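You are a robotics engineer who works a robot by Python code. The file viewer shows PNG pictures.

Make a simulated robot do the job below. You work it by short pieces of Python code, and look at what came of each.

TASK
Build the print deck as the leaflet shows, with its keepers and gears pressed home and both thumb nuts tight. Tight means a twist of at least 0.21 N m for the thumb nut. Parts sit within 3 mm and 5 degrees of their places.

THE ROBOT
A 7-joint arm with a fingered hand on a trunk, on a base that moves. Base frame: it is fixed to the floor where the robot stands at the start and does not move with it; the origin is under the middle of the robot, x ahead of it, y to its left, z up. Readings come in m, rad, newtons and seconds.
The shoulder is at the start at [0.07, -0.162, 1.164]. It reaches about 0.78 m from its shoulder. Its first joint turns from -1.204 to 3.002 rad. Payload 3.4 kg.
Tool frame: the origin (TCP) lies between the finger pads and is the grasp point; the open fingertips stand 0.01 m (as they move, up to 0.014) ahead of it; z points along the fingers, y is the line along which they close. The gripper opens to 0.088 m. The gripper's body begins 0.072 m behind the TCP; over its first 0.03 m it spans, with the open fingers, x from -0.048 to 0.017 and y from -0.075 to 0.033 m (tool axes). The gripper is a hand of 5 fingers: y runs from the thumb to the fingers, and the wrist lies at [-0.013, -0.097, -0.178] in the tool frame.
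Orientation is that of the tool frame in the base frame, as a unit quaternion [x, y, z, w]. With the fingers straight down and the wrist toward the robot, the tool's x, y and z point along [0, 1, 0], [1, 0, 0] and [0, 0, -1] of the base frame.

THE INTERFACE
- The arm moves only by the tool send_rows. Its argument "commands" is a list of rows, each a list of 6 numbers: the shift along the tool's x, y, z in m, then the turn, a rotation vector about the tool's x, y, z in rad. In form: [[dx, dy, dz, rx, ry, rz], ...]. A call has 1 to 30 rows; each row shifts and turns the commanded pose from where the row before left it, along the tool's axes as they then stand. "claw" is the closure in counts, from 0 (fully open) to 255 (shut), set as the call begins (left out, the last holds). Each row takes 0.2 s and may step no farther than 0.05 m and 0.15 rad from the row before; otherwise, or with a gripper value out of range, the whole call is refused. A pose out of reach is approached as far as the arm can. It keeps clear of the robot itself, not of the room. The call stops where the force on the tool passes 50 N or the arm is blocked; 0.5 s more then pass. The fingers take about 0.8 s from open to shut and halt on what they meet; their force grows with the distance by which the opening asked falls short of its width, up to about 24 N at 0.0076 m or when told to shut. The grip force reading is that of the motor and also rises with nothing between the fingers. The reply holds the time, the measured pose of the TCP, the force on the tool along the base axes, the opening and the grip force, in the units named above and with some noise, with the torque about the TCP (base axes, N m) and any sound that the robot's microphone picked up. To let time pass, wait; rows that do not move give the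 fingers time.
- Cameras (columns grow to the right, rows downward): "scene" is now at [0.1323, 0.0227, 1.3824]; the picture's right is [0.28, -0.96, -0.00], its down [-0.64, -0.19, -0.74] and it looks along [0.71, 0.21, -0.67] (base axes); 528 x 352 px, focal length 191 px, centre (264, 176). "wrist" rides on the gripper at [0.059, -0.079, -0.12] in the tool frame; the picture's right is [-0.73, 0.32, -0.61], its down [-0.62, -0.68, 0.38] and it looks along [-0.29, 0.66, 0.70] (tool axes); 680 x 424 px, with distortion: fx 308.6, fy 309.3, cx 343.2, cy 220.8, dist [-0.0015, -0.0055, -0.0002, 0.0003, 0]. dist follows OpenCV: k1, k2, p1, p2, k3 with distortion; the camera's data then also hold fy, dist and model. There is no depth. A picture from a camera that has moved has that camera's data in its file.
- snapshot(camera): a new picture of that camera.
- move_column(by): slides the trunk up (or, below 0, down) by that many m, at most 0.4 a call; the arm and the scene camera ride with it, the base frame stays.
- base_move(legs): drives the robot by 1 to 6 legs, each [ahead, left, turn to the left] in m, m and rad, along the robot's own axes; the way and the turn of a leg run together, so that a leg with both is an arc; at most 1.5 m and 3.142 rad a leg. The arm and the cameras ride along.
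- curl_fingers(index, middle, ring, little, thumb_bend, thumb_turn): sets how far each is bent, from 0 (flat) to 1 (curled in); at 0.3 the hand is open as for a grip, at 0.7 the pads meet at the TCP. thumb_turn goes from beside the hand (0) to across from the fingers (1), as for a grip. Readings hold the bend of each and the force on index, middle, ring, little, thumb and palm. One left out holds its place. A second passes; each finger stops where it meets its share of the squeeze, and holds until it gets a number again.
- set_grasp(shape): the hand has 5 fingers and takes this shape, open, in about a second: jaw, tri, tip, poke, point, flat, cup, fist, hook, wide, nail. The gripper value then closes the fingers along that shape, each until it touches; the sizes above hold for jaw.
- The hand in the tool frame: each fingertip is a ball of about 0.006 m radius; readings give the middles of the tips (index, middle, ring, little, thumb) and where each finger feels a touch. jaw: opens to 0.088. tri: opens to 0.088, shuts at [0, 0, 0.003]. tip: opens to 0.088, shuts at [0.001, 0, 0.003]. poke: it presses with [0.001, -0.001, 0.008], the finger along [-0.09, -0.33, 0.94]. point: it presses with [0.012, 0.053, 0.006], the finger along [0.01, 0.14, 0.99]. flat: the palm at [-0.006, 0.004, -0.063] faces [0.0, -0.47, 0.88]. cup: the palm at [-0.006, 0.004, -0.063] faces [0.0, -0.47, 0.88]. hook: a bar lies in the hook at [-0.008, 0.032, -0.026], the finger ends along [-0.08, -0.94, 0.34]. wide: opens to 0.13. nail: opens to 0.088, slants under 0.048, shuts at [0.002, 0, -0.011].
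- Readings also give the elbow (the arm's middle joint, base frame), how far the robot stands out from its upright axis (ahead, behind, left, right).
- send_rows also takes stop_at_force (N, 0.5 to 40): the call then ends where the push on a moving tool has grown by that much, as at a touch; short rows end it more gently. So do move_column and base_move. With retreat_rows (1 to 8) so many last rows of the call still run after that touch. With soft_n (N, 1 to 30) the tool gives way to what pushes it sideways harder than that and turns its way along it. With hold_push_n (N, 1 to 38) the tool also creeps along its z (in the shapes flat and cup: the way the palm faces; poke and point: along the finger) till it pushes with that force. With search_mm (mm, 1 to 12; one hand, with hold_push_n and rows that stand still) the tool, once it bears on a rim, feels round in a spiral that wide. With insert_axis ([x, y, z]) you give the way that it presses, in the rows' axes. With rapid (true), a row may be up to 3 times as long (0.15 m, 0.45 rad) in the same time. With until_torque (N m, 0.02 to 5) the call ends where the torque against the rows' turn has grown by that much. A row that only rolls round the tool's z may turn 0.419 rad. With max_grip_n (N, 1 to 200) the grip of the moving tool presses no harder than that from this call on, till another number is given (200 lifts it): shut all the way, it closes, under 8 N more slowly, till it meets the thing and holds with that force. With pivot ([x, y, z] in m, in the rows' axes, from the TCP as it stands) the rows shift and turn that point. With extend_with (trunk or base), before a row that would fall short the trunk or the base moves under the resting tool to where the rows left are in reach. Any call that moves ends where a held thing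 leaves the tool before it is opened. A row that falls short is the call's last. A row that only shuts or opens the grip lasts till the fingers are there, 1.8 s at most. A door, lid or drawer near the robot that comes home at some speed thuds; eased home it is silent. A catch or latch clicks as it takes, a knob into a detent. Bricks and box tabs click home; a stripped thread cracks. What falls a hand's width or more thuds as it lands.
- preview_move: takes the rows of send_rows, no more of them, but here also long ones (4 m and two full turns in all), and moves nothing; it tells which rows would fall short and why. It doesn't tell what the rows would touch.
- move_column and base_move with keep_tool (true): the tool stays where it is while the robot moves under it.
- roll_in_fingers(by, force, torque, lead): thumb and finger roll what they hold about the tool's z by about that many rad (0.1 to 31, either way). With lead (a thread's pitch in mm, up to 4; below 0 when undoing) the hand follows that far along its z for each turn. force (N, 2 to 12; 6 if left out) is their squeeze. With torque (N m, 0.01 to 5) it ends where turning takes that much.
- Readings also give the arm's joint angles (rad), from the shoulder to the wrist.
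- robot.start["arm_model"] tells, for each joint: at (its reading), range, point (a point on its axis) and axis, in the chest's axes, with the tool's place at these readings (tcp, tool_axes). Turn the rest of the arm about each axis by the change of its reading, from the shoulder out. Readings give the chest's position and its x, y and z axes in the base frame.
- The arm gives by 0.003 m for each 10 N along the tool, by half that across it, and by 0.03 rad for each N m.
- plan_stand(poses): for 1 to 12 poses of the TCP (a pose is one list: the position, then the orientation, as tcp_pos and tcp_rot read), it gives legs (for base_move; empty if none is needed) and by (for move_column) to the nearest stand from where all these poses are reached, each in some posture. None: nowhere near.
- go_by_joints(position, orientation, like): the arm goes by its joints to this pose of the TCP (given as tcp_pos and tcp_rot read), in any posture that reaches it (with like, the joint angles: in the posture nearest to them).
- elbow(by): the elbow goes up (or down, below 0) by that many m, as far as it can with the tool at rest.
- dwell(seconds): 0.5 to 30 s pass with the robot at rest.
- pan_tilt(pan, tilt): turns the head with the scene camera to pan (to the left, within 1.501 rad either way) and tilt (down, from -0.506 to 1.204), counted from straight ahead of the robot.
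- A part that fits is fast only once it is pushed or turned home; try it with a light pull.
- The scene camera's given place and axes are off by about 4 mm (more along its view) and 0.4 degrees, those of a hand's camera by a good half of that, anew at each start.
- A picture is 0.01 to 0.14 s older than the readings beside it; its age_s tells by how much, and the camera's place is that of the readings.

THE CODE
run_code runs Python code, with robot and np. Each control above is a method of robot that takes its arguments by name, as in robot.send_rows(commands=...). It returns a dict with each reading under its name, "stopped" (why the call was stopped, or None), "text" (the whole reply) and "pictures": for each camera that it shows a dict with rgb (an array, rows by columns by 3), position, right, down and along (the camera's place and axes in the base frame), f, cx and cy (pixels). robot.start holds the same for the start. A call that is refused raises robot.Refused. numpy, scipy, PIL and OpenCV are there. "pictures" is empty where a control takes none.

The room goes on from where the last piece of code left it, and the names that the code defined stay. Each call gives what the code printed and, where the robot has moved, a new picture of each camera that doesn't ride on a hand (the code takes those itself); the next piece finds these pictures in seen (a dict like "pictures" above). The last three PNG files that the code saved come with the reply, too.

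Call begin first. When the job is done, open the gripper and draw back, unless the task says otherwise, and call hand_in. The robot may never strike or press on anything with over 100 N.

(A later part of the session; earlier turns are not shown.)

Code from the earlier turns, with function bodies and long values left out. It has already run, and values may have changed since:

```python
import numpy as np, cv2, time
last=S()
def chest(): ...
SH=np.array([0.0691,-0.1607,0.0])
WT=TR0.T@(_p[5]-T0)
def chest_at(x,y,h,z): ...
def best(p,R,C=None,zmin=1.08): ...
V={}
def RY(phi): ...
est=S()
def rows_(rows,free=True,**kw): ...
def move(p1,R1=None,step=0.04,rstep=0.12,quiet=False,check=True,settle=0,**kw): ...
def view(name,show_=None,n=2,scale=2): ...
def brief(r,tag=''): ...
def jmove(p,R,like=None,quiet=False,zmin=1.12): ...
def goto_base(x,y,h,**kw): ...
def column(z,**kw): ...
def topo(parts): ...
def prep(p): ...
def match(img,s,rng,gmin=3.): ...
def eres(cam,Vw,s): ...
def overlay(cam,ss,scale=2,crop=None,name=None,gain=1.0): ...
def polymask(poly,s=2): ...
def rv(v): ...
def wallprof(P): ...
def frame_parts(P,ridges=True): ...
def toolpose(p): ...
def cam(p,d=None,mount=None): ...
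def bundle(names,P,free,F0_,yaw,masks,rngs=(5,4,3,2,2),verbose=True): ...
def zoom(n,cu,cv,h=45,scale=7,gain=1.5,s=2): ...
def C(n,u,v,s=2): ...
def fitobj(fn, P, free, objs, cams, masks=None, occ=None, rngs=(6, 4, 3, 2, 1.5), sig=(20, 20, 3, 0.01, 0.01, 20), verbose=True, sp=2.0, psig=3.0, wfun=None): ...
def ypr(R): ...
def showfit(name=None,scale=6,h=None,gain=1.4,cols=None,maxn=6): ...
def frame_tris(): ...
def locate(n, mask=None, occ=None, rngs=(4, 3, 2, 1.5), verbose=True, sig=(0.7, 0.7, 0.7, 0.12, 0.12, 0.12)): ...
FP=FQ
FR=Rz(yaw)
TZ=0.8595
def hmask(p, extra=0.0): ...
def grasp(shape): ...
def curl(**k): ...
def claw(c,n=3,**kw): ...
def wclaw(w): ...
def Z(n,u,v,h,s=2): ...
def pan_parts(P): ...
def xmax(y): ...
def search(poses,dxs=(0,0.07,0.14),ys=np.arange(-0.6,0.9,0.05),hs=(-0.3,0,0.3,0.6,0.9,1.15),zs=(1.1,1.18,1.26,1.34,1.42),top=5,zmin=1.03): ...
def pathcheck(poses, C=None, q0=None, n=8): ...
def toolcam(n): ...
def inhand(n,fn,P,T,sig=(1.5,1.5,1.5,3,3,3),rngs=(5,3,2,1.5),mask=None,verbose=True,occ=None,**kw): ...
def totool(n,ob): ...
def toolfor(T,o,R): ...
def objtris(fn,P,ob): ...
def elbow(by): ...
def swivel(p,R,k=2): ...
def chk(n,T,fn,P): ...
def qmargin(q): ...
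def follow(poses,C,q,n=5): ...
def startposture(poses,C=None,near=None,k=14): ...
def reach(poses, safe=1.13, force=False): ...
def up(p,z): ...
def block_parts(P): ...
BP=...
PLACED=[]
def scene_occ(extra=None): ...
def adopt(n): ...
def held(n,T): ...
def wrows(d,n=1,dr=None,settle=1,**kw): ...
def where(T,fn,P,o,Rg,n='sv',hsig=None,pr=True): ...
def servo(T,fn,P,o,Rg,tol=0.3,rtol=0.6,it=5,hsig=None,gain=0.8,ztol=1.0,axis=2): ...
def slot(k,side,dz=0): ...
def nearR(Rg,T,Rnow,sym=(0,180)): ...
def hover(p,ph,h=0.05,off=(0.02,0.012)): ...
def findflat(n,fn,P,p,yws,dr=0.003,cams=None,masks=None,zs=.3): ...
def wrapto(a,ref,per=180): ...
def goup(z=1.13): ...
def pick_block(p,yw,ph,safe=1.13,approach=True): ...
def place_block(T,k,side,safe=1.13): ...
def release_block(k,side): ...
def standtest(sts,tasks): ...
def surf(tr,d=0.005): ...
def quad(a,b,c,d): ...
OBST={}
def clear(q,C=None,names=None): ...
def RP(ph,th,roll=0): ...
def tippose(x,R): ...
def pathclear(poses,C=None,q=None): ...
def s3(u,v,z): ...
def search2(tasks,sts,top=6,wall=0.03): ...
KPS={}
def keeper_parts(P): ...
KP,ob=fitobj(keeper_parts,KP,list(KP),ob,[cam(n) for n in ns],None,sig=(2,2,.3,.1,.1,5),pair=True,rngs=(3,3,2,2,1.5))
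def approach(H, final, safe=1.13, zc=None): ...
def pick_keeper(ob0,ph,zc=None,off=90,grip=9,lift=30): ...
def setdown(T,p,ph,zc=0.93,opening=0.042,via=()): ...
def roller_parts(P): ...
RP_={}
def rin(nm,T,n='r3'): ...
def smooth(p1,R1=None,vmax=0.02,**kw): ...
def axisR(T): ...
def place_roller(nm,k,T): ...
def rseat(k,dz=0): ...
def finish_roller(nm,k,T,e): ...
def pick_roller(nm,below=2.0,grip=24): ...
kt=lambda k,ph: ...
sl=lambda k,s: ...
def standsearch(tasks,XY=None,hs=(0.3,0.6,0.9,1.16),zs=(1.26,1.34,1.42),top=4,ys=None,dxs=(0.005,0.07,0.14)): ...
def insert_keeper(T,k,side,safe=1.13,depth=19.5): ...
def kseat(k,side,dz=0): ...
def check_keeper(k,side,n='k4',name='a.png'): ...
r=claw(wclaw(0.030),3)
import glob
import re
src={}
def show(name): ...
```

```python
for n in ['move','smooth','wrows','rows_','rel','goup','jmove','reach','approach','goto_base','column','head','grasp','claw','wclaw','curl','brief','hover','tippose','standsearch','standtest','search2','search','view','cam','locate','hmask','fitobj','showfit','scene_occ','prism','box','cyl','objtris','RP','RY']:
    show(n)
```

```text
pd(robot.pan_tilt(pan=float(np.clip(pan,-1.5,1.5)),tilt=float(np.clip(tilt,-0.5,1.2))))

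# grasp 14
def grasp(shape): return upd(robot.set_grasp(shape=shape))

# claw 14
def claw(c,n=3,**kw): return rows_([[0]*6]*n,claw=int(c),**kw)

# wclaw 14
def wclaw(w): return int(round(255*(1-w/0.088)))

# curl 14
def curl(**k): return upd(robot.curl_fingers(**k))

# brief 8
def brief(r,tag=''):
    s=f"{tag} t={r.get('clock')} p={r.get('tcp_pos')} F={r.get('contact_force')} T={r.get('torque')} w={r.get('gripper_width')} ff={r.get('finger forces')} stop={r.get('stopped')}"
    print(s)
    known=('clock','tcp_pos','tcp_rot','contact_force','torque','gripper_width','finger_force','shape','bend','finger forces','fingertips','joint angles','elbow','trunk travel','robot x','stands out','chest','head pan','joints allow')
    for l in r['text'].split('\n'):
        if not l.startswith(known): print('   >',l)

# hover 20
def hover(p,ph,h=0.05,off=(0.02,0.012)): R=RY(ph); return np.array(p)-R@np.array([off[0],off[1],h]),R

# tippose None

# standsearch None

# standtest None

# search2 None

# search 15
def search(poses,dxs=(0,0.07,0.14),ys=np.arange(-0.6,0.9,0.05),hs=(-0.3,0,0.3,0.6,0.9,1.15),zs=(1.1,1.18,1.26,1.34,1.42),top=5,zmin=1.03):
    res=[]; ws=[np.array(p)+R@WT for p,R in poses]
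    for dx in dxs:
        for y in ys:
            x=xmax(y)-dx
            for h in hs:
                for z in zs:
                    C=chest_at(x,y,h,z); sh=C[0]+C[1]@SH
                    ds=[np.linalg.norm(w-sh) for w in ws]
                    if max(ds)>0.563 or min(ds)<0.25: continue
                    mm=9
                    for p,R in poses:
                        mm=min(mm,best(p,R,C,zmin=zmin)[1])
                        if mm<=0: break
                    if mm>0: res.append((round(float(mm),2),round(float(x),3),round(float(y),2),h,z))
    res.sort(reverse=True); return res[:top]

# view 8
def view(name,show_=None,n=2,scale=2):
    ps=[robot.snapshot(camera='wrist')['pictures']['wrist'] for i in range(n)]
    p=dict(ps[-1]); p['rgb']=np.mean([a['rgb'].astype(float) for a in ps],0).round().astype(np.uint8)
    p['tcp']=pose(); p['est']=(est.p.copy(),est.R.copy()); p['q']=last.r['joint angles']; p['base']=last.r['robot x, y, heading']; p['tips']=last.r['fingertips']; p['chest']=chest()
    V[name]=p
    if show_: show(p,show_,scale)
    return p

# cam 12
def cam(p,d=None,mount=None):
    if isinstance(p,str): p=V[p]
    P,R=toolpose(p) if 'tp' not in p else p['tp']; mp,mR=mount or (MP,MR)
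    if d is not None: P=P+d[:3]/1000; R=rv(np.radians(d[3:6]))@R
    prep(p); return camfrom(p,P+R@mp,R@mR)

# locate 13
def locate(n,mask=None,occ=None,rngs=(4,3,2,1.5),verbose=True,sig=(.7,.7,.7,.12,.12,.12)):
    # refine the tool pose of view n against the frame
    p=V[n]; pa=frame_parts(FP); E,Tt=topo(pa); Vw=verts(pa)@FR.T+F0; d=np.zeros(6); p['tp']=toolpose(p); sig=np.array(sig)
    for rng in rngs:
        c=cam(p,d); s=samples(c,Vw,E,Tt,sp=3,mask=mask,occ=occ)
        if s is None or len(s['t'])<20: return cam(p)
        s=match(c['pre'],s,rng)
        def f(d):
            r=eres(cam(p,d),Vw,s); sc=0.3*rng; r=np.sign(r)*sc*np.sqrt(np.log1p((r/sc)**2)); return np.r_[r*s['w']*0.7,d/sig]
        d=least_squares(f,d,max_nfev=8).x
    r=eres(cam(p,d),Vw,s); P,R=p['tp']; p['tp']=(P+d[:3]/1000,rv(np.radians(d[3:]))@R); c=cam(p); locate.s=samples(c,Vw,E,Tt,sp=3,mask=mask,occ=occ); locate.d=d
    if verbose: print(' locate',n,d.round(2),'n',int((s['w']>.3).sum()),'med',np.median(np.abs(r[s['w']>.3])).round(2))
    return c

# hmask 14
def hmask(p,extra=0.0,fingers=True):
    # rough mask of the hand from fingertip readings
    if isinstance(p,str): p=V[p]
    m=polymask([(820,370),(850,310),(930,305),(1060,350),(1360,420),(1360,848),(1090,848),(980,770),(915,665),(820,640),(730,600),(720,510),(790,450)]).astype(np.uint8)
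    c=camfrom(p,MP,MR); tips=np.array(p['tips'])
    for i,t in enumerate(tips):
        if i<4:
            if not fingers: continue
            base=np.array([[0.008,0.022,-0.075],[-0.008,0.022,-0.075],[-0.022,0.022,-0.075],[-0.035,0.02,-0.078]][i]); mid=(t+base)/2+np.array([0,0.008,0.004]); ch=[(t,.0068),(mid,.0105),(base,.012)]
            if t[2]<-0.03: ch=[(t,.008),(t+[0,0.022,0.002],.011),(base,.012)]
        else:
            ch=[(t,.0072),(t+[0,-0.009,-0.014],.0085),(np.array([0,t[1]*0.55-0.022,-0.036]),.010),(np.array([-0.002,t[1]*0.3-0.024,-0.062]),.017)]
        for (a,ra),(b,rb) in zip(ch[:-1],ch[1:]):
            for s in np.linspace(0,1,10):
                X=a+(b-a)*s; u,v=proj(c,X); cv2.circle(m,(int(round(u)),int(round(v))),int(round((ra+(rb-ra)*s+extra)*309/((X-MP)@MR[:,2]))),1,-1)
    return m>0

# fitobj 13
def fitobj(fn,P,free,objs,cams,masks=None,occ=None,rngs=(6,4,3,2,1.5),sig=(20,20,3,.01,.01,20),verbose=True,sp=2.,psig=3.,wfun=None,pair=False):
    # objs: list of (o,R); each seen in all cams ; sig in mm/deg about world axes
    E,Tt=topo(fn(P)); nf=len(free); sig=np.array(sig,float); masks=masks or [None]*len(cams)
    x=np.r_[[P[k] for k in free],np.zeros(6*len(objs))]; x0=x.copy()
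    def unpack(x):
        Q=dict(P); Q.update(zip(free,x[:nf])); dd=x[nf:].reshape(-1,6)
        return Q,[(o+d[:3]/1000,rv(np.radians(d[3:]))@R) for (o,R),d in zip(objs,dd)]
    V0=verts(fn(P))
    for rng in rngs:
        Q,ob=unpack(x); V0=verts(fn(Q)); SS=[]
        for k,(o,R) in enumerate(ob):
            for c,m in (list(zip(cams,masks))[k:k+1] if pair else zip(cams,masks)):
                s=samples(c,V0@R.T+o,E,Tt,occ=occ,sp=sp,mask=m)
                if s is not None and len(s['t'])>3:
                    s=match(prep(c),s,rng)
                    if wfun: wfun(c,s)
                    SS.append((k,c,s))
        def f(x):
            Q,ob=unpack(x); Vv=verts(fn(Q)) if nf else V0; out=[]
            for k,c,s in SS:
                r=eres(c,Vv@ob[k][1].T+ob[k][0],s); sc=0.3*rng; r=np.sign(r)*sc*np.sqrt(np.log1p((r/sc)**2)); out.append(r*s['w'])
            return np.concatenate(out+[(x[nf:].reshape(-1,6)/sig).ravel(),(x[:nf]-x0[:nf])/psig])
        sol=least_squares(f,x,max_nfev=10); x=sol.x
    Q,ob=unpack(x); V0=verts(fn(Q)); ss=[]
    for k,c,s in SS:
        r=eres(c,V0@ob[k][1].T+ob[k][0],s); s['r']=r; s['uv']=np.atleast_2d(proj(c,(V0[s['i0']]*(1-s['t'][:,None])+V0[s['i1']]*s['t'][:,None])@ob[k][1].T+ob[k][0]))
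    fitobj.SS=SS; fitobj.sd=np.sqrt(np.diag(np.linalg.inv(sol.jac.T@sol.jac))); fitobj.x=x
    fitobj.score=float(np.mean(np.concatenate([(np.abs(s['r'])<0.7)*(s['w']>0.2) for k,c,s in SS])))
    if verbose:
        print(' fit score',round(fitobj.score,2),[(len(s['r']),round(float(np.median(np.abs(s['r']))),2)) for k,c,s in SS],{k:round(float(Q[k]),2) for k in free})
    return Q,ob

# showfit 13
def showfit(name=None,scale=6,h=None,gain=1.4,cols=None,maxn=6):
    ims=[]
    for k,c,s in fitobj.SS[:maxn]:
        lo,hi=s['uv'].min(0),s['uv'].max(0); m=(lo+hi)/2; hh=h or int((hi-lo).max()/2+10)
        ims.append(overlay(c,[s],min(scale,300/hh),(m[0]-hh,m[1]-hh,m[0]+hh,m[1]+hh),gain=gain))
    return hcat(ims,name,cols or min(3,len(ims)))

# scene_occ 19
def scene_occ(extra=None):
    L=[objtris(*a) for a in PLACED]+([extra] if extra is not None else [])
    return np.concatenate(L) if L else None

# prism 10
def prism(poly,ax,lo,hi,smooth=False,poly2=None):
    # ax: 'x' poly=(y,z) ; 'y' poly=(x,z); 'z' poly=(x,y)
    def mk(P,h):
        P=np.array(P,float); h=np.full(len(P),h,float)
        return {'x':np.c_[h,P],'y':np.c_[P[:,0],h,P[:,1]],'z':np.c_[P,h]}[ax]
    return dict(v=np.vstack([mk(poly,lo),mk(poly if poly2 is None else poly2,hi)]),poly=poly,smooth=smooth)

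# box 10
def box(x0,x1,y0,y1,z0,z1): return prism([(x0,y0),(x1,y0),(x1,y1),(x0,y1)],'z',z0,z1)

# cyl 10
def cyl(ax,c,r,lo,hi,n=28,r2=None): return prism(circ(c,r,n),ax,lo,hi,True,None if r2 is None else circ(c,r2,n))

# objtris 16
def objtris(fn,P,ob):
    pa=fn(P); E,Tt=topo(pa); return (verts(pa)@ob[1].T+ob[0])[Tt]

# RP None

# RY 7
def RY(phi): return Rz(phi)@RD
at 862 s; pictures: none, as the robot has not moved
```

```python
HS=src
def getsrc(name):
    found=None
    for i in range(1,26):
        for m in re.finditer(r'^def '+name+r'\(.*?(?=^\S|\Z)',HS[i],flags=re.S|re.M):
            found=m.group(0)
    return found
exec(getsrc('show'),globals())
print(getsrc('show'))
for n_ in ['move','smooth','wrows','rows_','rel','goup','jmove','reach','approach','goto_base','column','head','follow','startposture','best','pathclear','clear']:
    print(getsrc(n_))
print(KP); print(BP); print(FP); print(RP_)
```

```text
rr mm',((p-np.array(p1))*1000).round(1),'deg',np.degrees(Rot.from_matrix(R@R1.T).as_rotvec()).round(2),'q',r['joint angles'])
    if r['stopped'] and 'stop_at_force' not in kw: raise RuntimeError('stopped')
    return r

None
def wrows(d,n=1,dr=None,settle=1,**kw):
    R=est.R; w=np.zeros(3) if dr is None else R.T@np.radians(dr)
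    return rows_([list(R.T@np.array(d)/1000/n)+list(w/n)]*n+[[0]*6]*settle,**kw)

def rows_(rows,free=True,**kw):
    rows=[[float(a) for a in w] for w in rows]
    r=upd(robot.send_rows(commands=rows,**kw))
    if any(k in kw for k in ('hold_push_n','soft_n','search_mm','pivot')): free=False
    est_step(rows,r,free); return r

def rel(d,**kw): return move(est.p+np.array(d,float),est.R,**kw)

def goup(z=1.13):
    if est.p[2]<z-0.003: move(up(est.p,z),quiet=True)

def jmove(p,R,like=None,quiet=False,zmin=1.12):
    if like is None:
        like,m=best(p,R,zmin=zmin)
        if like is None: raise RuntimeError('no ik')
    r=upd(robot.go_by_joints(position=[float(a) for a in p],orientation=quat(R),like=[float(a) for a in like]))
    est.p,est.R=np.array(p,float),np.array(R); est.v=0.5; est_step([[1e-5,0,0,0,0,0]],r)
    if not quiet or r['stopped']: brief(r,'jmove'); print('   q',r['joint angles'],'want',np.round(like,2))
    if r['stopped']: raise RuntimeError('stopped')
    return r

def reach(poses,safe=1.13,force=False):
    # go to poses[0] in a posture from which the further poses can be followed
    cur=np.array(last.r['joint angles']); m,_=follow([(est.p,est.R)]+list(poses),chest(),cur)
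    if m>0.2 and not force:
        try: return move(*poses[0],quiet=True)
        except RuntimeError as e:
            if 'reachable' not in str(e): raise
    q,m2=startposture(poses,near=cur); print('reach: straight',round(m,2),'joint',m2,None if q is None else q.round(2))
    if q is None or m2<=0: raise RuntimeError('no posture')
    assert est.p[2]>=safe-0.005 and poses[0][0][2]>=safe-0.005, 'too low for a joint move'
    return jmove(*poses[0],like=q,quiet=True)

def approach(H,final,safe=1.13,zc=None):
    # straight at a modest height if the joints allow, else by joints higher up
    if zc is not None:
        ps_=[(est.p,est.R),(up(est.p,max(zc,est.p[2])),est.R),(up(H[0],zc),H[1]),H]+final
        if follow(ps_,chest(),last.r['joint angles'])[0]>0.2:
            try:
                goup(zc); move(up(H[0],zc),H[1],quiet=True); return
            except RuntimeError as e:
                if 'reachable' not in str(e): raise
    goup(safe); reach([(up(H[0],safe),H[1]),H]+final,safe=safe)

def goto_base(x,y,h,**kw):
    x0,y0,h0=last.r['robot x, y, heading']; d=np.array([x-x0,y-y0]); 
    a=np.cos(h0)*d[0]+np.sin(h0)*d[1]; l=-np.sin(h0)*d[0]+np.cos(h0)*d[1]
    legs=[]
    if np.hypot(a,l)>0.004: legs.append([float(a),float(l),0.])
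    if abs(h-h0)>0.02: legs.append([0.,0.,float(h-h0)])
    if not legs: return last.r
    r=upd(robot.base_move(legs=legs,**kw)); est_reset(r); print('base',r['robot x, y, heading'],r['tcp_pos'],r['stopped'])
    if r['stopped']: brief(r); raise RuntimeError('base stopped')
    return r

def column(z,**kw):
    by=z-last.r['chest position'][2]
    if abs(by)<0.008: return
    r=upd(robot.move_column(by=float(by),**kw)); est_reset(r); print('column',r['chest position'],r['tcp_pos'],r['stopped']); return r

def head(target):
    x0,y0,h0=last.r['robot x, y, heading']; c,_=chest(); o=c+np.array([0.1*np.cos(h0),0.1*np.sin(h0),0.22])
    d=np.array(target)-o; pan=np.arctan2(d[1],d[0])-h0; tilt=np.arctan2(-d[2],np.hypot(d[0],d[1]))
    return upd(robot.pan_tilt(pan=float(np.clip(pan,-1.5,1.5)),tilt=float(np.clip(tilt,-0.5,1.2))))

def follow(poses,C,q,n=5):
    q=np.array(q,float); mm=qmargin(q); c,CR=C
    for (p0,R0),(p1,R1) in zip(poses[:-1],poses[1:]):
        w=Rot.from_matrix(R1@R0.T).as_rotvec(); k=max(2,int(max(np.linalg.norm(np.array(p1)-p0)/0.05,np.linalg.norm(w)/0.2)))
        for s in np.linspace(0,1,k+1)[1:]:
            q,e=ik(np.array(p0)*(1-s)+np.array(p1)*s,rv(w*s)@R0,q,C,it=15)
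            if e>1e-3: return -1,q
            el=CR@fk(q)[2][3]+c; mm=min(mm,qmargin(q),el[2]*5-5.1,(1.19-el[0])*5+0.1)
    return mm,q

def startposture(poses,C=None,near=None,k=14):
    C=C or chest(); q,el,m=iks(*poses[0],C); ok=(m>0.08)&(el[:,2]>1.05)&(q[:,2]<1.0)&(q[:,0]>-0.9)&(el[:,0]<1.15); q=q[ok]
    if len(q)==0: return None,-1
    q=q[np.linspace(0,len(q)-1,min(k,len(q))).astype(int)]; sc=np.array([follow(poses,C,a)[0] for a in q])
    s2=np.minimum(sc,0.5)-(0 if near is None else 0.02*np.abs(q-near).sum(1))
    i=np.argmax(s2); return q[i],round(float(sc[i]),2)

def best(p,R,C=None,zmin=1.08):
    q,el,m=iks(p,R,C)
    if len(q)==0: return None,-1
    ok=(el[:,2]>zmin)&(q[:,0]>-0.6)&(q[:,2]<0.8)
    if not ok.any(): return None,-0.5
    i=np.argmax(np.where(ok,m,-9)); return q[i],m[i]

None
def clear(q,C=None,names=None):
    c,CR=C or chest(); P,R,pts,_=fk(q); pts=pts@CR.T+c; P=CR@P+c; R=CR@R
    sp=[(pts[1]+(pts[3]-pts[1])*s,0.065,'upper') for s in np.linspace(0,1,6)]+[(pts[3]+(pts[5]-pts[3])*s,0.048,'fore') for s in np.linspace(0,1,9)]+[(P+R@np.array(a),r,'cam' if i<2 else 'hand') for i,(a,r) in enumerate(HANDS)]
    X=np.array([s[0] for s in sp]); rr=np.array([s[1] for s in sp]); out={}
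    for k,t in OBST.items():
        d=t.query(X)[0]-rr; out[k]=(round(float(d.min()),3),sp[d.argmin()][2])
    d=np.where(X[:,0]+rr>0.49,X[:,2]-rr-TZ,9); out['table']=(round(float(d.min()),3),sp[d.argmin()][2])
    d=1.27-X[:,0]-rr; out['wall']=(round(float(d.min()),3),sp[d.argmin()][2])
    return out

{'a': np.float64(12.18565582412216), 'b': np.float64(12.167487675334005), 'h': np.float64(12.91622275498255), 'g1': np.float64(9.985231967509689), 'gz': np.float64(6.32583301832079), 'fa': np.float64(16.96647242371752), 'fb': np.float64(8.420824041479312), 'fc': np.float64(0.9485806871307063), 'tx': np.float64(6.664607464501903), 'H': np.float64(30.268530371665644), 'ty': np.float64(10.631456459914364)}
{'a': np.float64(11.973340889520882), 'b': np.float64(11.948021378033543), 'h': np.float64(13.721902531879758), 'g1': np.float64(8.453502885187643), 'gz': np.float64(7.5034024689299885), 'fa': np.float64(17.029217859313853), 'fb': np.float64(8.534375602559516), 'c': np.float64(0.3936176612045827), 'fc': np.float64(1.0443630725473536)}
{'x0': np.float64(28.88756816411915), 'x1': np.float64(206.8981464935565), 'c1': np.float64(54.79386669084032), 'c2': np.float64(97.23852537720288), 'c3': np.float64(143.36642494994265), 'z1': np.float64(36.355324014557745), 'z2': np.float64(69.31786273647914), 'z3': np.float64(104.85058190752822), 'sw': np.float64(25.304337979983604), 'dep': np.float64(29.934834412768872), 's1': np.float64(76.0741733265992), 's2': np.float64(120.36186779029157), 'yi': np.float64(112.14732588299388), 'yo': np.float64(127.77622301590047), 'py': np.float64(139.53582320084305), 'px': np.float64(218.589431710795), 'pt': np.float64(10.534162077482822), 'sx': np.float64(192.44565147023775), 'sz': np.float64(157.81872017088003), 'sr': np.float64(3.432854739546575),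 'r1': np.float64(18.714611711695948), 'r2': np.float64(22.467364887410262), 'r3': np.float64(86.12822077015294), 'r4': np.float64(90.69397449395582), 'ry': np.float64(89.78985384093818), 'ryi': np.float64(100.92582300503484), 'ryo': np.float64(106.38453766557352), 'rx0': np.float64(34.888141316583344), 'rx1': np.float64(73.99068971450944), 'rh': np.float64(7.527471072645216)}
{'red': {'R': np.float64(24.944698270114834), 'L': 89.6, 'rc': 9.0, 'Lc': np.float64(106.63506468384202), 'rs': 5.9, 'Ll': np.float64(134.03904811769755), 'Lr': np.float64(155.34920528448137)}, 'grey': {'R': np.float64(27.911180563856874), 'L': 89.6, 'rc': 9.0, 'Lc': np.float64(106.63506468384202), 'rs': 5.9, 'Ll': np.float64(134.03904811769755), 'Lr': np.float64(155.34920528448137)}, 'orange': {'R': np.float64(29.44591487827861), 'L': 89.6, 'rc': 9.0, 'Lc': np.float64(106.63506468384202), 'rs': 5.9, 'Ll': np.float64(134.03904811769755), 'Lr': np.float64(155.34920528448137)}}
at 862 s; pictures: none, as the robot has not moved
```

```python
for n_ in ['move']: print(getsrc(n_))
s_=robot.snapshot(camera='scene')['pictures']['scene']
from PIL import Image
Image.fromarray(s_['rgb']).resize((1584,1056),Image.LANCZOS).save('a.png')
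view('c0','b.png')
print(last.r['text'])
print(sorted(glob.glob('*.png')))
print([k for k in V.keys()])
```

```text
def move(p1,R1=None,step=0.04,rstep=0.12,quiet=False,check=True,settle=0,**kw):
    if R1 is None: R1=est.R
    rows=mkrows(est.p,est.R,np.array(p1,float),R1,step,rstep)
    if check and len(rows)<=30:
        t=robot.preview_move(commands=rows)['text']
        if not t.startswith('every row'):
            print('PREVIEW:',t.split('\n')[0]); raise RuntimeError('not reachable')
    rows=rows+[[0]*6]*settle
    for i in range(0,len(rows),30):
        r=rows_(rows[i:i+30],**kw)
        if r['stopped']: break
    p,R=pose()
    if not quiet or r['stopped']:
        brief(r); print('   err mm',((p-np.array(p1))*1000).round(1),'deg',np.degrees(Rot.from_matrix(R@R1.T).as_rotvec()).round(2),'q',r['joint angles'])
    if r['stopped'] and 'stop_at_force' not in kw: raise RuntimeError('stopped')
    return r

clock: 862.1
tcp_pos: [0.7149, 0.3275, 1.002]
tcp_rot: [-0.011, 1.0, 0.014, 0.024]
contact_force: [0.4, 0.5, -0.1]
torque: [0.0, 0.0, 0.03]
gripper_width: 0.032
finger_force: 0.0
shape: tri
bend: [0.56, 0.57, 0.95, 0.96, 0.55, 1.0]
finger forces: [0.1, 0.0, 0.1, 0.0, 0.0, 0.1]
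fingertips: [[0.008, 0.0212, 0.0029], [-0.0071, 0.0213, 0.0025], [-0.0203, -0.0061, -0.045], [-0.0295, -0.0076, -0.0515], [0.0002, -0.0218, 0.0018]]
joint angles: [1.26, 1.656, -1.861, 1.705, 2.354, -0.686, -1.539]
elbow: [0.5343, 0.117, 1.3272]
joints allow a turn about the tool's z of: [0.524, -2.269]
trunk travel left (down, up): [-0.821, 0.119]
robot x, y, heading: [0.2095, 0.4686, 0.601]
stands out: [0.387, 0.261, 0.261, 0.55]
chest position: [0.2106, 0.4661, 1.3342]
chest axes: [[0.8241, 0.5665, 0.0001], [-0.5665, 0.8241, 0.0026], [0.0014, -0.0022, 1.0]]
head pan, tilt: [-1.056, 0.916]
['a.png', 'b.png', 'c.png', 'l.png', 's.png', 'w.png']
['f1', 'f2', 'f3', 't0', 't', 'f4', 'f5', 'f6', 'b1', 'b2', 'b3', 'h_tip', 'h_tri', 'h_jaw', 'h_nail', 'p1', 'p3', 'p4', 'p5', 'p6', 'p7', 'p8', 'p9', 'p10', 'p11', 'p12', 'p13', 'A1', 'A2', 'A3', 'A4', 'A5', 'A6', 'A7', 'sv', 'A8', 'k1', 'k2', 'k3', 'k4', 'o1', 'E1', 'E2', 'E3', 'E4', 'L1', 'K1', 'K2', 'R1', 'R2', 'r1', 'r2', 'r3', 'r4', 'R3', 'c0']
at 862 s; pictures: a.png, b.png
```

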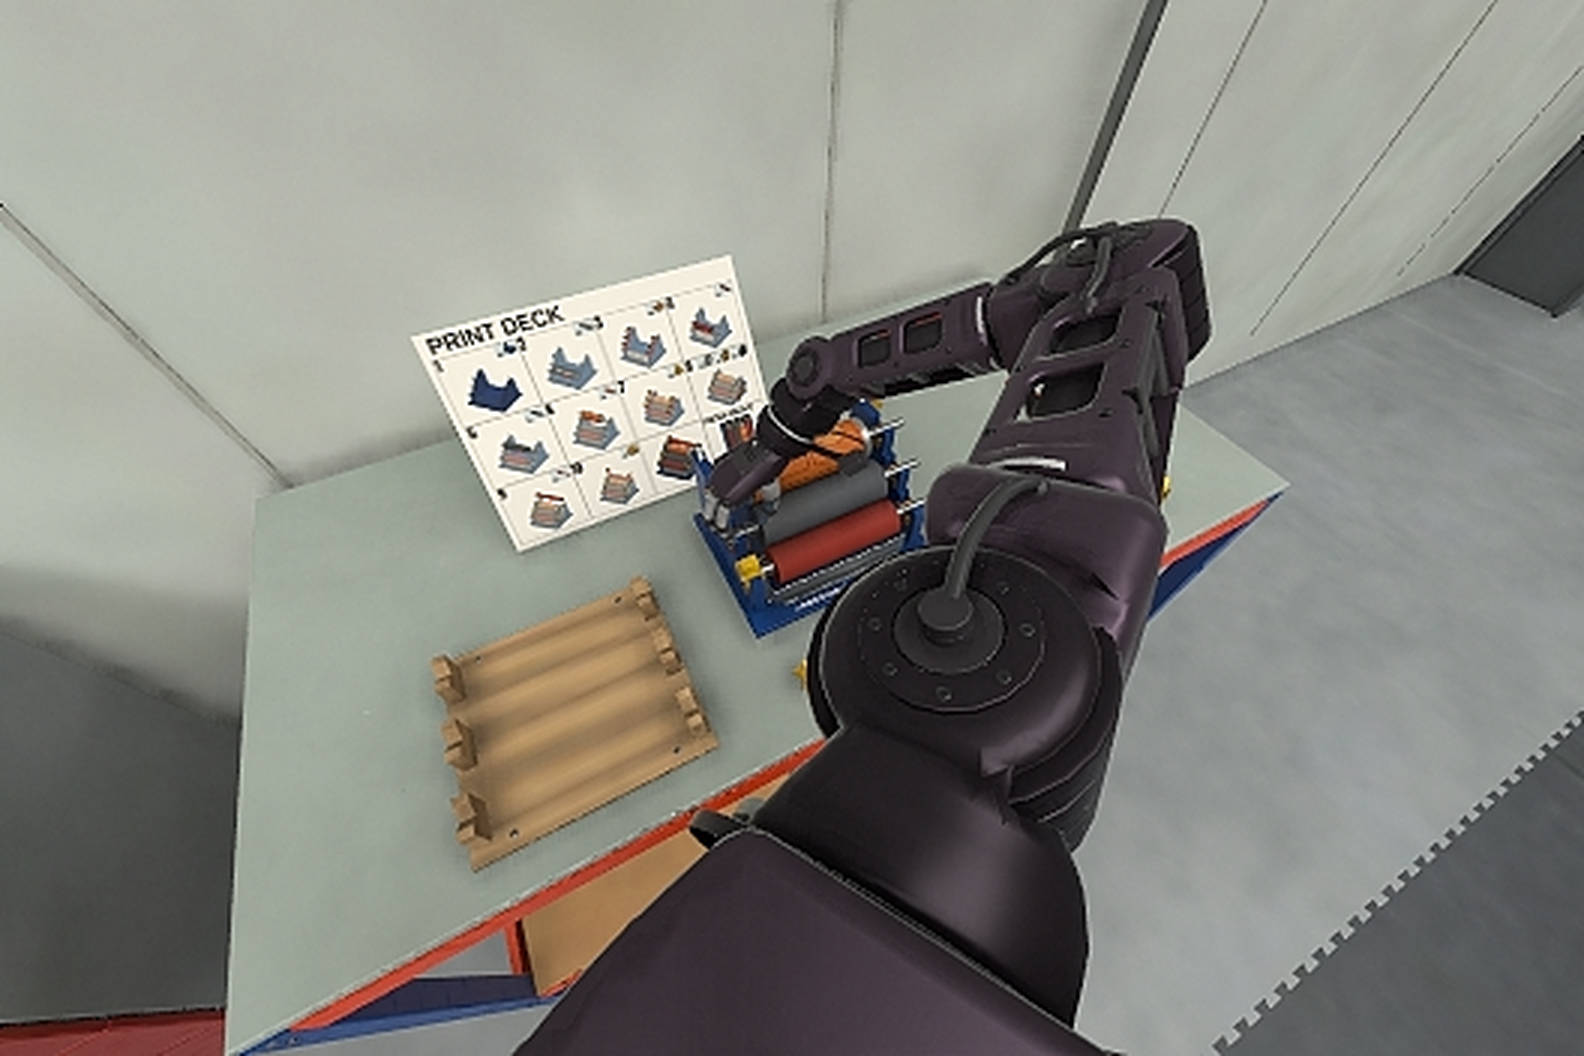

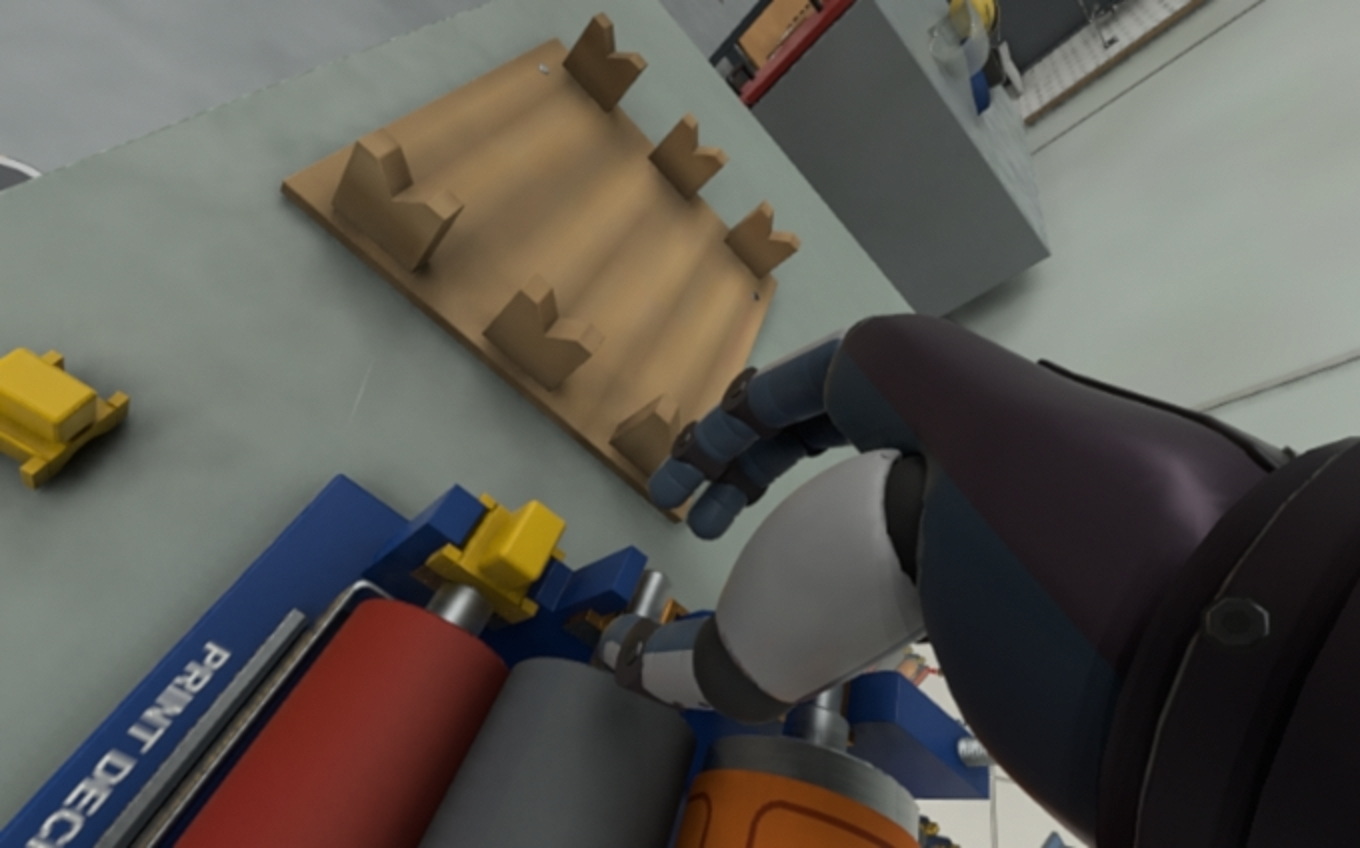

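```python
import time
for n_ in ['iks','ik','qmargin','chest_at','xmax','mkrows','est_step']: print(getsrc(n_))
print({k:(np.round(v[0],4).tolist(),round(ypr(v[1])[2],1)) for k,v in KPS.items()})
print(len(PLACED),[ (a[0].__name__) for a in PLACED], OBST.keys())
```

```text
    q4=np.interp(d,_d4[::-1],_d4[::-1]*0+_q4[::-1]); R4=rotm([0,-1,0],q4); w0=E0+R4@FA0
    Ra=Rot.align_vectors([w],[w0])[0]; Rs=Rot.from_rotvec(PSI[:,None]*(w/d))*Ra
    import warnings
    with warnings.catch_warnings():
        warnings.simplefilter('ignore')
        e=-Rs.as_euler('YXZ'); Rw=(Rs*Rot.from_matrix(R4)).inv()*Rot.from_matrix(Rc@TR0.T); g=-Rw.as_euler('ZYZ')
    el=(Rs.apply(E0)+SH)@CR.T+c
    out=[];els=[]
    for e_ in (e,np.c_[e[:,0]+np.pi,np.pi-e[:,1],e[:,2]+np.pi]):
        for g_ in (g,np.c_[g[:,0]+np.pi,-g[:,1],g[:,2]+np.pi]):
            q=np.c_[e_,np.full(len(e),q4),g_]; q=(q+np.pi)%(2*np.pi)-np.pi; out.append(q); els.append(el)
    q=np.vstack(out); el=np.vstack(els)
    m=np.minimum(q-ARNG[:,0],ARNG[:,1]-q); m[:,3]=np.minimum(q4-0.35,2.513-q4); m=m.min(1)
    ok=m>0
    return q[ok],el[ok],m[ok]

{'k1': ([1.0007, -0.4301, 0.8597], np.float64(108.8)), 'k2': ([0.6156, -0.2064, 0.8594], np.float64(-158.5)), 'k3': ([0.5997, -0.3, 0.8595], np.float64(21.6)), 'k4': ([0.9686, -0.0099, 0.8595], np.float64(75.8)), 'k5': ([0.8288, 0.4777, 0.8595], np.float64(142.9)), 'k6': ([0.5692, 0.3153, 0.8595], np.float64(97.7))}
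11 ['pan_parts', 'block_parts', 'block_parts', 'block_parts', 'block_parts', 'block_parts', 'block_parts', 'roller_parts', 'roller_parts', 'roller_parts', 'keeper_parts'] dict_keys(['frame', 'leaf', 'rollers'])
at 862 s; pictures: none, as the robot has not moved
```

```python
code='''
def tochest(P,C): return (C[1].T@(np.array(P[0])-C[0]),C[1].T@P[1])
def fromchest(P,C): return (C[0]+C[1]@P[0],C[1]@P[1])
def inreach(P,C,lo=0.25,hi=0.562):
    d=np.linalg.norm(np.array(P[0])+P[1]@WT-(C[0]+C[1]@SH)); return lo<d<hi
def stands(ys=np.arange(-0.7,0.85,0.1),dxs=(0.005,0.1,0.2),hs=(-0.3,0,0.3,0.6,0.9,1.16,1.45),zs=(1.18,1.26,1.34,1.42)):
    return [(round(float(xmax(y)-dx),3),round(float(y),2),h,z) for y in ys for dx in dxs for h in hs for z in zs]
def onestand(poses,sts,top=5,k=5):
    pre=[]
    for s in sts:
        C=chest_at(*s)
        if not all(inreach(P,C) for P in poses): continue
        m=9
        for P in (poses[0],poses[-1]):
            m=min(m,best(*P,C,zmin=1.05)[1])
            if m<0.1: break
        if m>=0.1: pre.append((m,s))
    pre.sort(reverse=True); res=[]
    for m,s in pre[:25]:
        q,m2=startposture(poses,chest_at(*s),k=k)
        if q is not None and m2>0: res.append((m2,s,q.round(2).tolist()))
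    res.sort(reverse=True); return res[:top]
def kpick(name,ph):
    o,R=KPS[name]; ph=wrapto(ypr(R)[2]+90,ph); return (up(o,TZ+0.02),RY(ph)),ph
def kplace(k,side,ph): return (kseat(k,side,20.8),RY(ph))
'''
open('h26.py','w').write(code); exec(code,globals())
t0=time.time()
for name,php,k,side,ph in [('k6',8,2,1,91.7),('k6',8,2,-1,-88.3),('k4',-14,3,-1,91.7),('k4',-14,2,-1,-88.3),('k2',-68,1,-1,-88.3),('k2',112,3,-1,91.7)]:
    A,php=kpick(name,php); B=kplace(k,side,ph); zc=B[0][2]+0.06
    ps_=[A,(up(A[0],zc),A[1]),(up(B[0],zc),B[1]),B]
    print(name,round(php,1),k,side,ph); 
    for r_ in onestand(ps_,stands(),top=3): print('   ',r_)
    print(time.time()-t0)
```

```text
k6 7.7 2 1 91.7
    (0.34, (0.21, 0.5, 0, 1.42), [0.38, 0.89, -1.41, 1.73, -0.18, -0.74, 1.48])
    (0.32, (0.208, 0.6, 0.6, 1.42), [0.37, 1.28, -2.13, 1.6, 2.29, 0.96, -0.18])
    (0.27, (0.21, 0.5, 0.3, 1.42), [0.61, 1.08, -1.96, 1.8, -0.44, -0.91, 2.21])
4.070410490036011
k6 7.7 2 -1 -88.3
    (0.26, (0.21, 0.5, 0.6, 1.42), [0.3, 1.22, -1.84, 1.81, -0.59, -1.03, 2.55])
    (0.2, (0.208, 0.6, 0.3, 1.42), [0.16, 1.26, -1.45, 1.64, -0.7, -0.59, 2.31])
    (0.2, (0.022, 0.2, 1.45, 1.26), [0.1, 1.82, -1.38, 2.03, 0.15, -0.84, 2.7])
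9.655380249023438
k4 -14.2 3 -1 91.7
    (0.38, (0.222, -0.0, 1.16, 1.26), [-0.27, 1.4, -0.29, 1.1, 0.9, -0.73, 1.44])
    (0.34, (0.222, -0.0, 0.6, 1.26), [1.38, 0.68, -2.2, 0.78, 1.24, -0.66, 1.42])
    (0.31, (0.222, -0.0, 1.16, 1.18), [0.25, 1.71, -0.97, 1.29, 1.12, -0.7, 1.51])
16.105641841888428
k4 -14.2 2 -1 -88.3
    (0.14, (0.217, 0.2, 1.16, 1.18), [1.07, 1.83, -2.05, 0.95, 1.94, -0.33, 0.58])
    (0.04, (0.219, 0.1, 0.9, 1.18), [-0.86, 1.88, -0.06, 1.21, 1.32, -0.47, 1.42])
    (0.03, (0.224, -0.1, 1.45, 1.18), [-0.35, 1.9, -0.99, 1.24, 1.54, -0.34, 1.73])
18.48720121383667
k2 -68.5 1 -1 -88.3
    (0.36, (0.215, 0.3, 1.16, 1.26), [2.56, 1.9, 0.97, 1.23, -0.79, -0.73, -1.09])
    (0.31, (0.022, 0.2, 1.45, 1.18), [2.38, 1.93, 0.78, 0.85, -1.33, -0.78, -0.06])
    (0.19, (0.122, 0.2, 1.45, 1.34), [2.55, 2.16, 0.97, 0.86, 2.16, 0.46, 2.59])
22.52340316772461
k2 111.5 3 -1 91.7
    (0.48, (0.222, -0.0, 0.6, 1.42), [0.63, 1.22, -2.01, 1.17, 0.06, 0.71, 0.38])
    (0.37, (0.222, -0.0, 0.3, 1.42), [0.43, 0.99, -1.19, 1.12, -1.02, 0.93, 1.05])
    (0.34, (0.222, -0.0, 0.6, 1.34), [0.96, 1.49, -2.14, 1.52, -0.26, 0.64, 0.65])
28.053293466567993
at 862 s; pictures: none, as the robot has not moved
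```

```python
goup(1.13)
column(1.42)
goto_base(0.208,0.6,0.6)
A,php=kpick('k6',8); B=kplace(2,1,91.7); zc=B[0][2]+0.06
H=hover(A[0]-[0,0,0.02],php,h=0.065)
print(onestand([(up(H[0],1.13),H[1]),H,A,(up(A[0],zc),A[1]),(up(B[0],zc),B[1]),B],[tuple(last.r['robot x, y, heading'])+(last.r['chest position'][2],)],k=14))
print(startposture([(up(H[0],1.13),H[1]),H,A,(up(A[0],zc),A[1]),(up(B[0],zc),B[1]),B],near=np.array(last.r['joint angles']),k=24))
print(startposture([A,(up(A[0],zc),A[1]),(up(B[0],zc),B[1]),B],near=np.array(last.r['joint angles']),k=24))
print(follow([(est.p,est.R),(up(H[0],1.13),H[1]),H,A,(up(A[0],zc),A[1]),(up(B[0],zc),B[1]),B],chest(),last.r['joint angles']))
print(last.r['joint angles'],est.p)
```

```text
column [0.2109, 0.4654, 1.4209] [0.7149, 0.3276, 1.2127] None
base [0.2048, 0.5987, 0.602] [0.7123, 0.4583, 1.2132] None
[(0.32, (0.2048, 0.5987, 0.602, 1.4202), [0.4, 2.22, -1.92, 2.31, 2.09, 0.59, -0.31])]
(array([ 0.4053,  2.2264, -1.9288,  2.3231,  2.0933,  0.5976, -0.3223]), 0.34)
(array([ 0.3772,  1.2866, -2.1342,  1.6117,  2.3007,  0.968 , -0.1927]), 0.34)
(-1, array([ 1.8468,  2.5356, -2.5356,  1.9412,  0.6944, -0.3555,  0.4072]))
[1.391, 1.808, -1.539, 1.85, 2.164, -1.042, -1.169] [0.7123 0.4583 1.2132]
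at 867 s; pictures: scene
```

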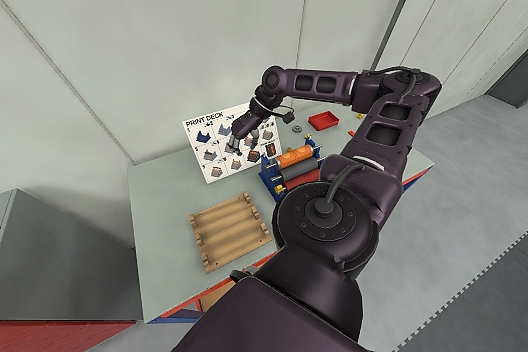

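```python
code='''
def keeper_down(name,ph,z=20.0,opening=0.040):
    ob0=KPS[name]; p,yw=ob0[0],ypr(ob0[1])[2]; H=hover(p,ph,h=0.065)
    if last.r['shape']!='tri' or last.r['bend'][2]<0.8: grasp('tri')
    claw(wclaw(opening),2); move(*H,settle=1,quiet=True); view('k1')
    ob,sc=findflat('k1',keeper_parts,KP,p,[yw,yw+8,yw-8]); assert sc>0.7,'poor fit'
    KPS[name]=ob
    R=RY(wrapto(ypr(ob[1])[2]+90,ph)); g=ob[0]
    move(up(g,TZ+0.045),R,step=0.02,quiet=True); move(up(g,TZ+z/1000),R,step=0.006,quiet=True,stop_at_force=3)
    for i in range(4):
        view('k2'); T=inhand('k2',keeper_parts,KP,totool('k2',ob),sig=(1.5,1.5,.7,.3,.3,1),mask=hmask('k2',fingers=False),verbose=False)
        d=T[0]*1000-[0,0,z]; print(' pre',d.round(2),ypr(T[1]),round(fitobj.score,2))
        if fitobj.score<0.6 or np.abs(d).max()<0.5 or i==3: break
        wrows(est.R@d*0.8,settle=2)
    return T
def tips(r=None): return (np.array((r or last.r)['fingertips'])[[0,1,4]]*1000).round(1).tolist()
def kfit(T,n='k3',zs=None,sig=(1,1,1,2,2,3),pr=True):
    view(n); res=[]
    for z in (zs or [T[0][2]*1000]):
        T1=(np.array([T[0][0],T[0][1],z/1000]),T[1])
        for i in range(2): T1=inhand(n,keeper_parts,KP,T1,sig=sig,mask=hmask(n,fingers=False),verbose=False)
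        res.append((fitobj.score,T1,fitobj.SS))
    sc,T1,fitobj.SS=max(res,key=lambda a:a[0]); fitobj.score=sc
    if pr: print(' in hand',(T1[0]*1000).round(1),ypr(T1[1]),'score',round(sc,2),'w',last.r['gripper_width'],last.r['finger forces'])
    return T1
'''
open('h27.py','w').write(code); exec(code,globals())
q,m_=startposture([(up(H[0],1.13),H[1]),H,A,(up(A[0],zc),A[1]),(up(B[0],zc),B[1]),B],near=np.array(last.r['joint angles']),k=24)
jmove(up(H[0],1.13),H[1],like=q)
T=keeper_down('k6',php)
zoom('k2',650,560,80,5).save('a.png'); showfit('b.png')
```

```text
jmove t=870.1 p=[0.5595, 0.2938, 1.1305] F=[0.7, 0.1, 0.4] T=[0.01, 0.02, 0.0] w=0.032 ff=[0.0, 0.0, 0.1, 0.1, 0.0, 0.0] stop=None
   q [0.36, 2.218, -1.915, 2.328, 2.077, 0.635, -0.293] want [ 0.41  2.23 -1.93  2.32  2.09  0.6  -0.32]
 found [0.5676 0.3122 0.8594] yaw 94.73 score 0.83
 pre [ 1.89 -2.16  0.14] [-179.91   -0.16    0.27] 0.69
 pre [0.09 0.45 0.28] [179.93  -0.15   0.2 ] 0.62
at 876 s; pictures: scene, a.png, b.png
```

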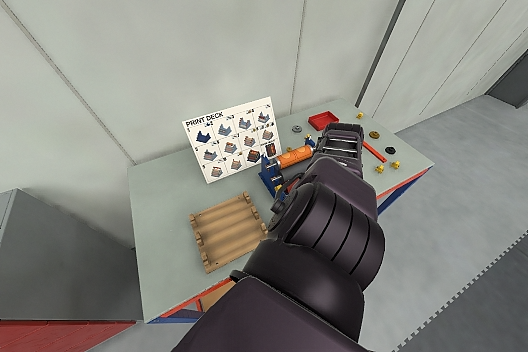

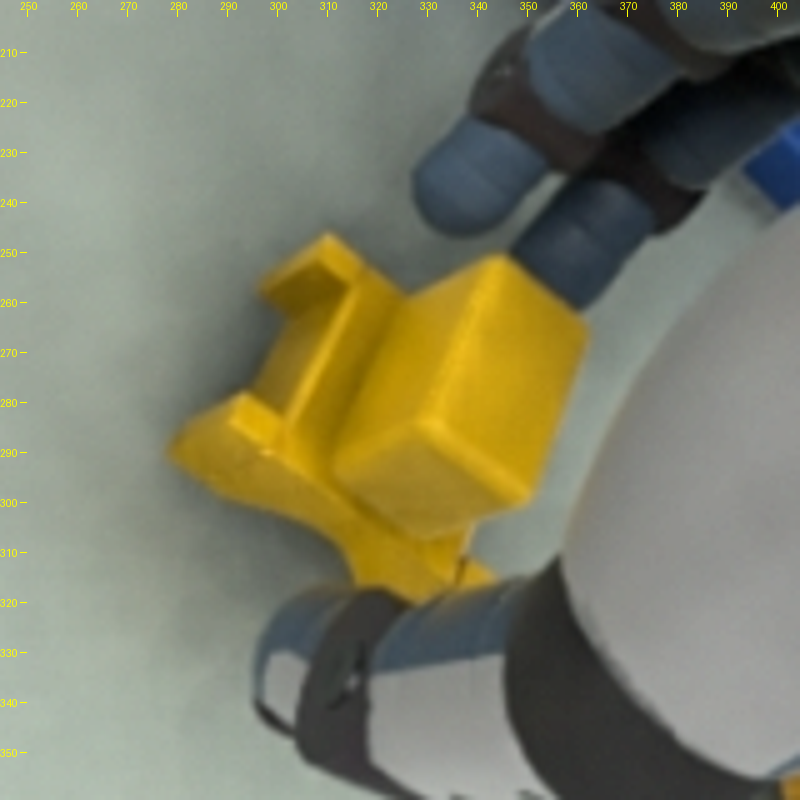

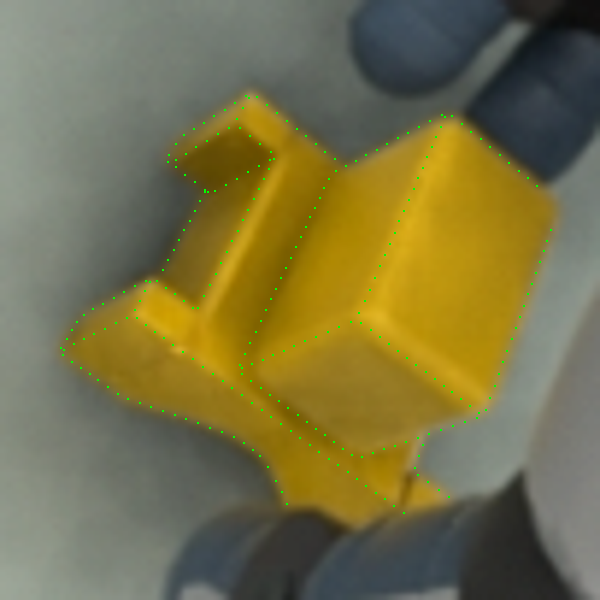

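```python
r=claw(255,4,max_grip_n=8); print(' grip',r['gripper_width'],r['finger forces'],tips(),r['contact_force'])
r=wrows([0,0,8],n=3); print(tips(),r['finger forces'])
T=kfit((np.array([0,0,0.0205]),T[1]),zs=[18,21])
r=curl(ring=0.25,little=0.25); print(tips(),r['finger forces'],r['fingertips'][2:4])
T=kfit(T)
robot.dwell(seconds=4); claw_=rows_([[0]*6]); T=kfit(T)
zoom('k3',650,560,80,5).save('a.png'); showfit('b.png')
```

```text
grip 0.0177 [4.1, 2.7, 0.1, 0.0, 6.8, 0.0] [[6.9, 12.9, 2.7], [-7.1, 12.9, 3.0], [0.2, -16.7, 2.6]] [0.0, -0.1, 0.8]
[[6.9, 12.9, 2.7], [-7.1, 12.9, 3.0], [0.2, -16.7, 2.6]] [4.1, 2.7, 0.0, 0.0, 7.0, 0.0]
 in hand [-0.1 -2.  20.6] [-179.15    0.78   -2.39] score 0.69 w 0.0176 [4.1, 2.7, 0.0, 0.0, 7.0, 0.0]
[[6.9, 12.9, 2.7], [-7.1, 12.9, 3.0], [0.2, -16.7, 2.6]] [3.9, 2.8, 0.0, 0.0, 6.9, 0.1] [[-0.0229, -0.0043, -0.0469], [-0.0298, -0.0061, -0.0521]]
 in hand [-0.1 -2.2 20.5] [-178.06    0.8    -2.01] score 0.7 w 0.0159 [3.9, 2.8, 0.0, 0.0, 6.9, 0.1]
 in hand [-0.1 -2.2 20.5] [-178.12    0.77   -2.06] score 0.69 w 0.0159 [4.0, 2.8, 0.0, 0.0, 6.9, 0.0]
at 885 s; pictures: scene, a.png, b.png
```

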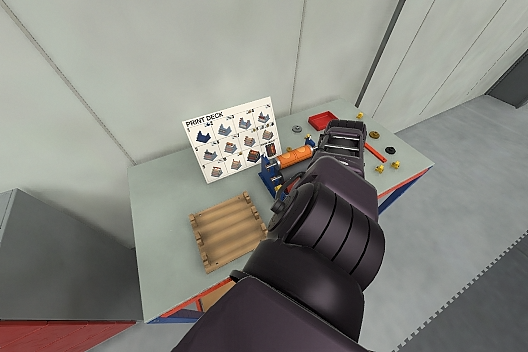

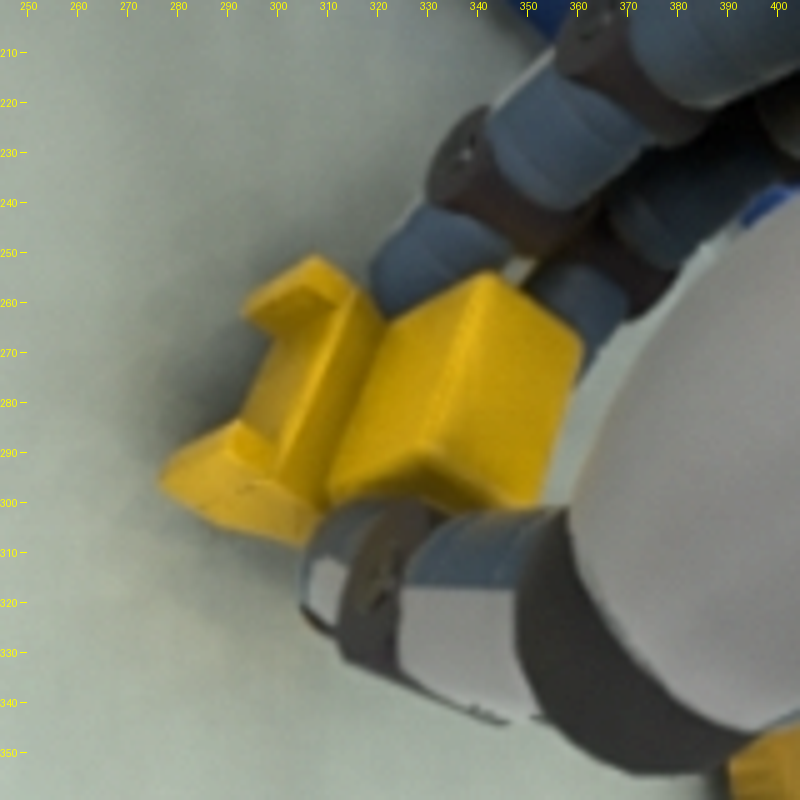

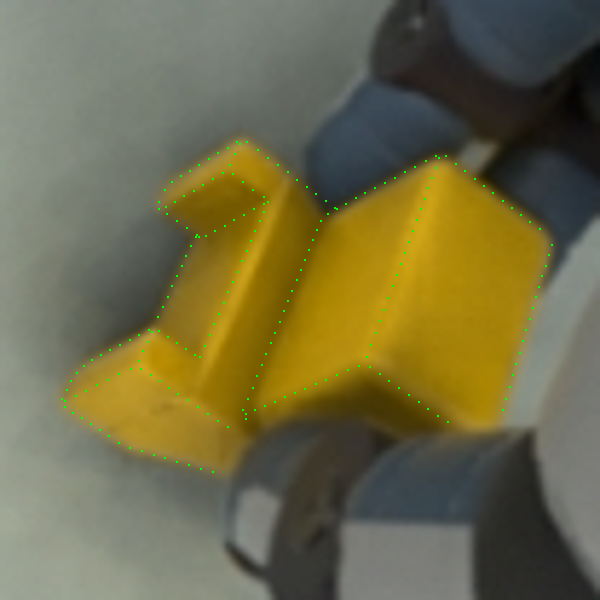

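```python
print(last.r['bend'],last.r['fingertips'])
r=curl(ring=0.25,little=0.25); print(r['text'])
```

```text
[0.64, 0.64, 0.94, 0.95, 0.6, 1.0] [[0.0069, 0.0129, 0.0027], [-0.0071, 0.0129, 0.003], [-0.0228, -0.0037, -0.0458], [-0.0298, -0.0057, -0.051], [0.0002, -0.0167, 0.0026]]
clock: 886.1
tcp_pos: [0.5661, 0.3115, 0.888]
tcp_rot: [0.677, 0.736, 0.001, -0.001]
contact_force: [0.1, -0.3, -0.3]
mean force: [0.15, 0.13, -0.23]
torque: [0.02, 0.02, 0.01]
gripper_width: 0.0159
finger_force: 6.6
shape: fingers
bend: [0.64, 0.64, 0.87, 0.89, 0.6, 1.0]
finger forces: [4.0, 2.8, 0.0, 0.0, 7.0, 0.0]
fingertips: [[0.0069, 0.0129, 0.0027], [-0.0071, 0.0129, 0.003], [-0.0226, -0.0022, -0.0356], [-0.0306, -0.0051, -0.0435], [0.0002, -0.0167, 0.0026]]
touch: [[0.0069, 0.0086, 0.0043], [-0.0078, 0.0102, 0.0053], -, -, [-0.0007, -0.0127, 0.0021]]
joint angles: [0.358, 1.314, -2.108, 1.655, 2.332, 0.984, -0.197]
elbow: [0.5389, 0.2791, 1.3205]
trunk travel left (down, up): [-0.907, 0.033]
robot x, y, heading: [0.2048, 0.5987, 0.602]
stands out: [0.261, 0.261, 0.261, 0.52]
chest position: [0.2067, 0.5973, 1.42]
chest axes: [[0.8241, 0.5664, 0.0005], [-0.5664, 0.8241, 0.0025], [0.001, -0.0024, 1.0]]
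head pan, tilt: [-1.056, 0.916]
at 886 s; pictures: scene
```

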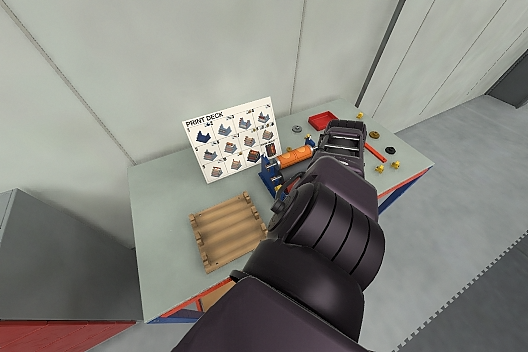

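```python
def stretch(b=0.3,nmax=14):
    for i in range(nmax):
        r=curl(ring=b,little=b)
        if max(r['bend'][2:4])<b+0.04 or r['finger forces'][4]<3: break
    print(' stretched',i+1,r['bend'],r['finger forces'],r['fingertips'][2:4])
stretch()
T=kfit(T); view('k3','a.png')
```

```text
stretched 11 [0.64, 0.64, 0.3, 0.33, 0.6, 1.0] [4.1, 2.9, 0.1, 0.0, 7.1, 0.0] [[-0.023, 0.0513, 0.0], [-0.0347, 0.0452, -0.0153]]
 in hand [ 0.  -2.3 20.5] [-177.44    1.25   -2.03] score 0.71 w 0.0158 [4.1, 2.9, 0.1, 0.0, 7.1, 0.0]
at 897 s; pictures: scene, a.png
```

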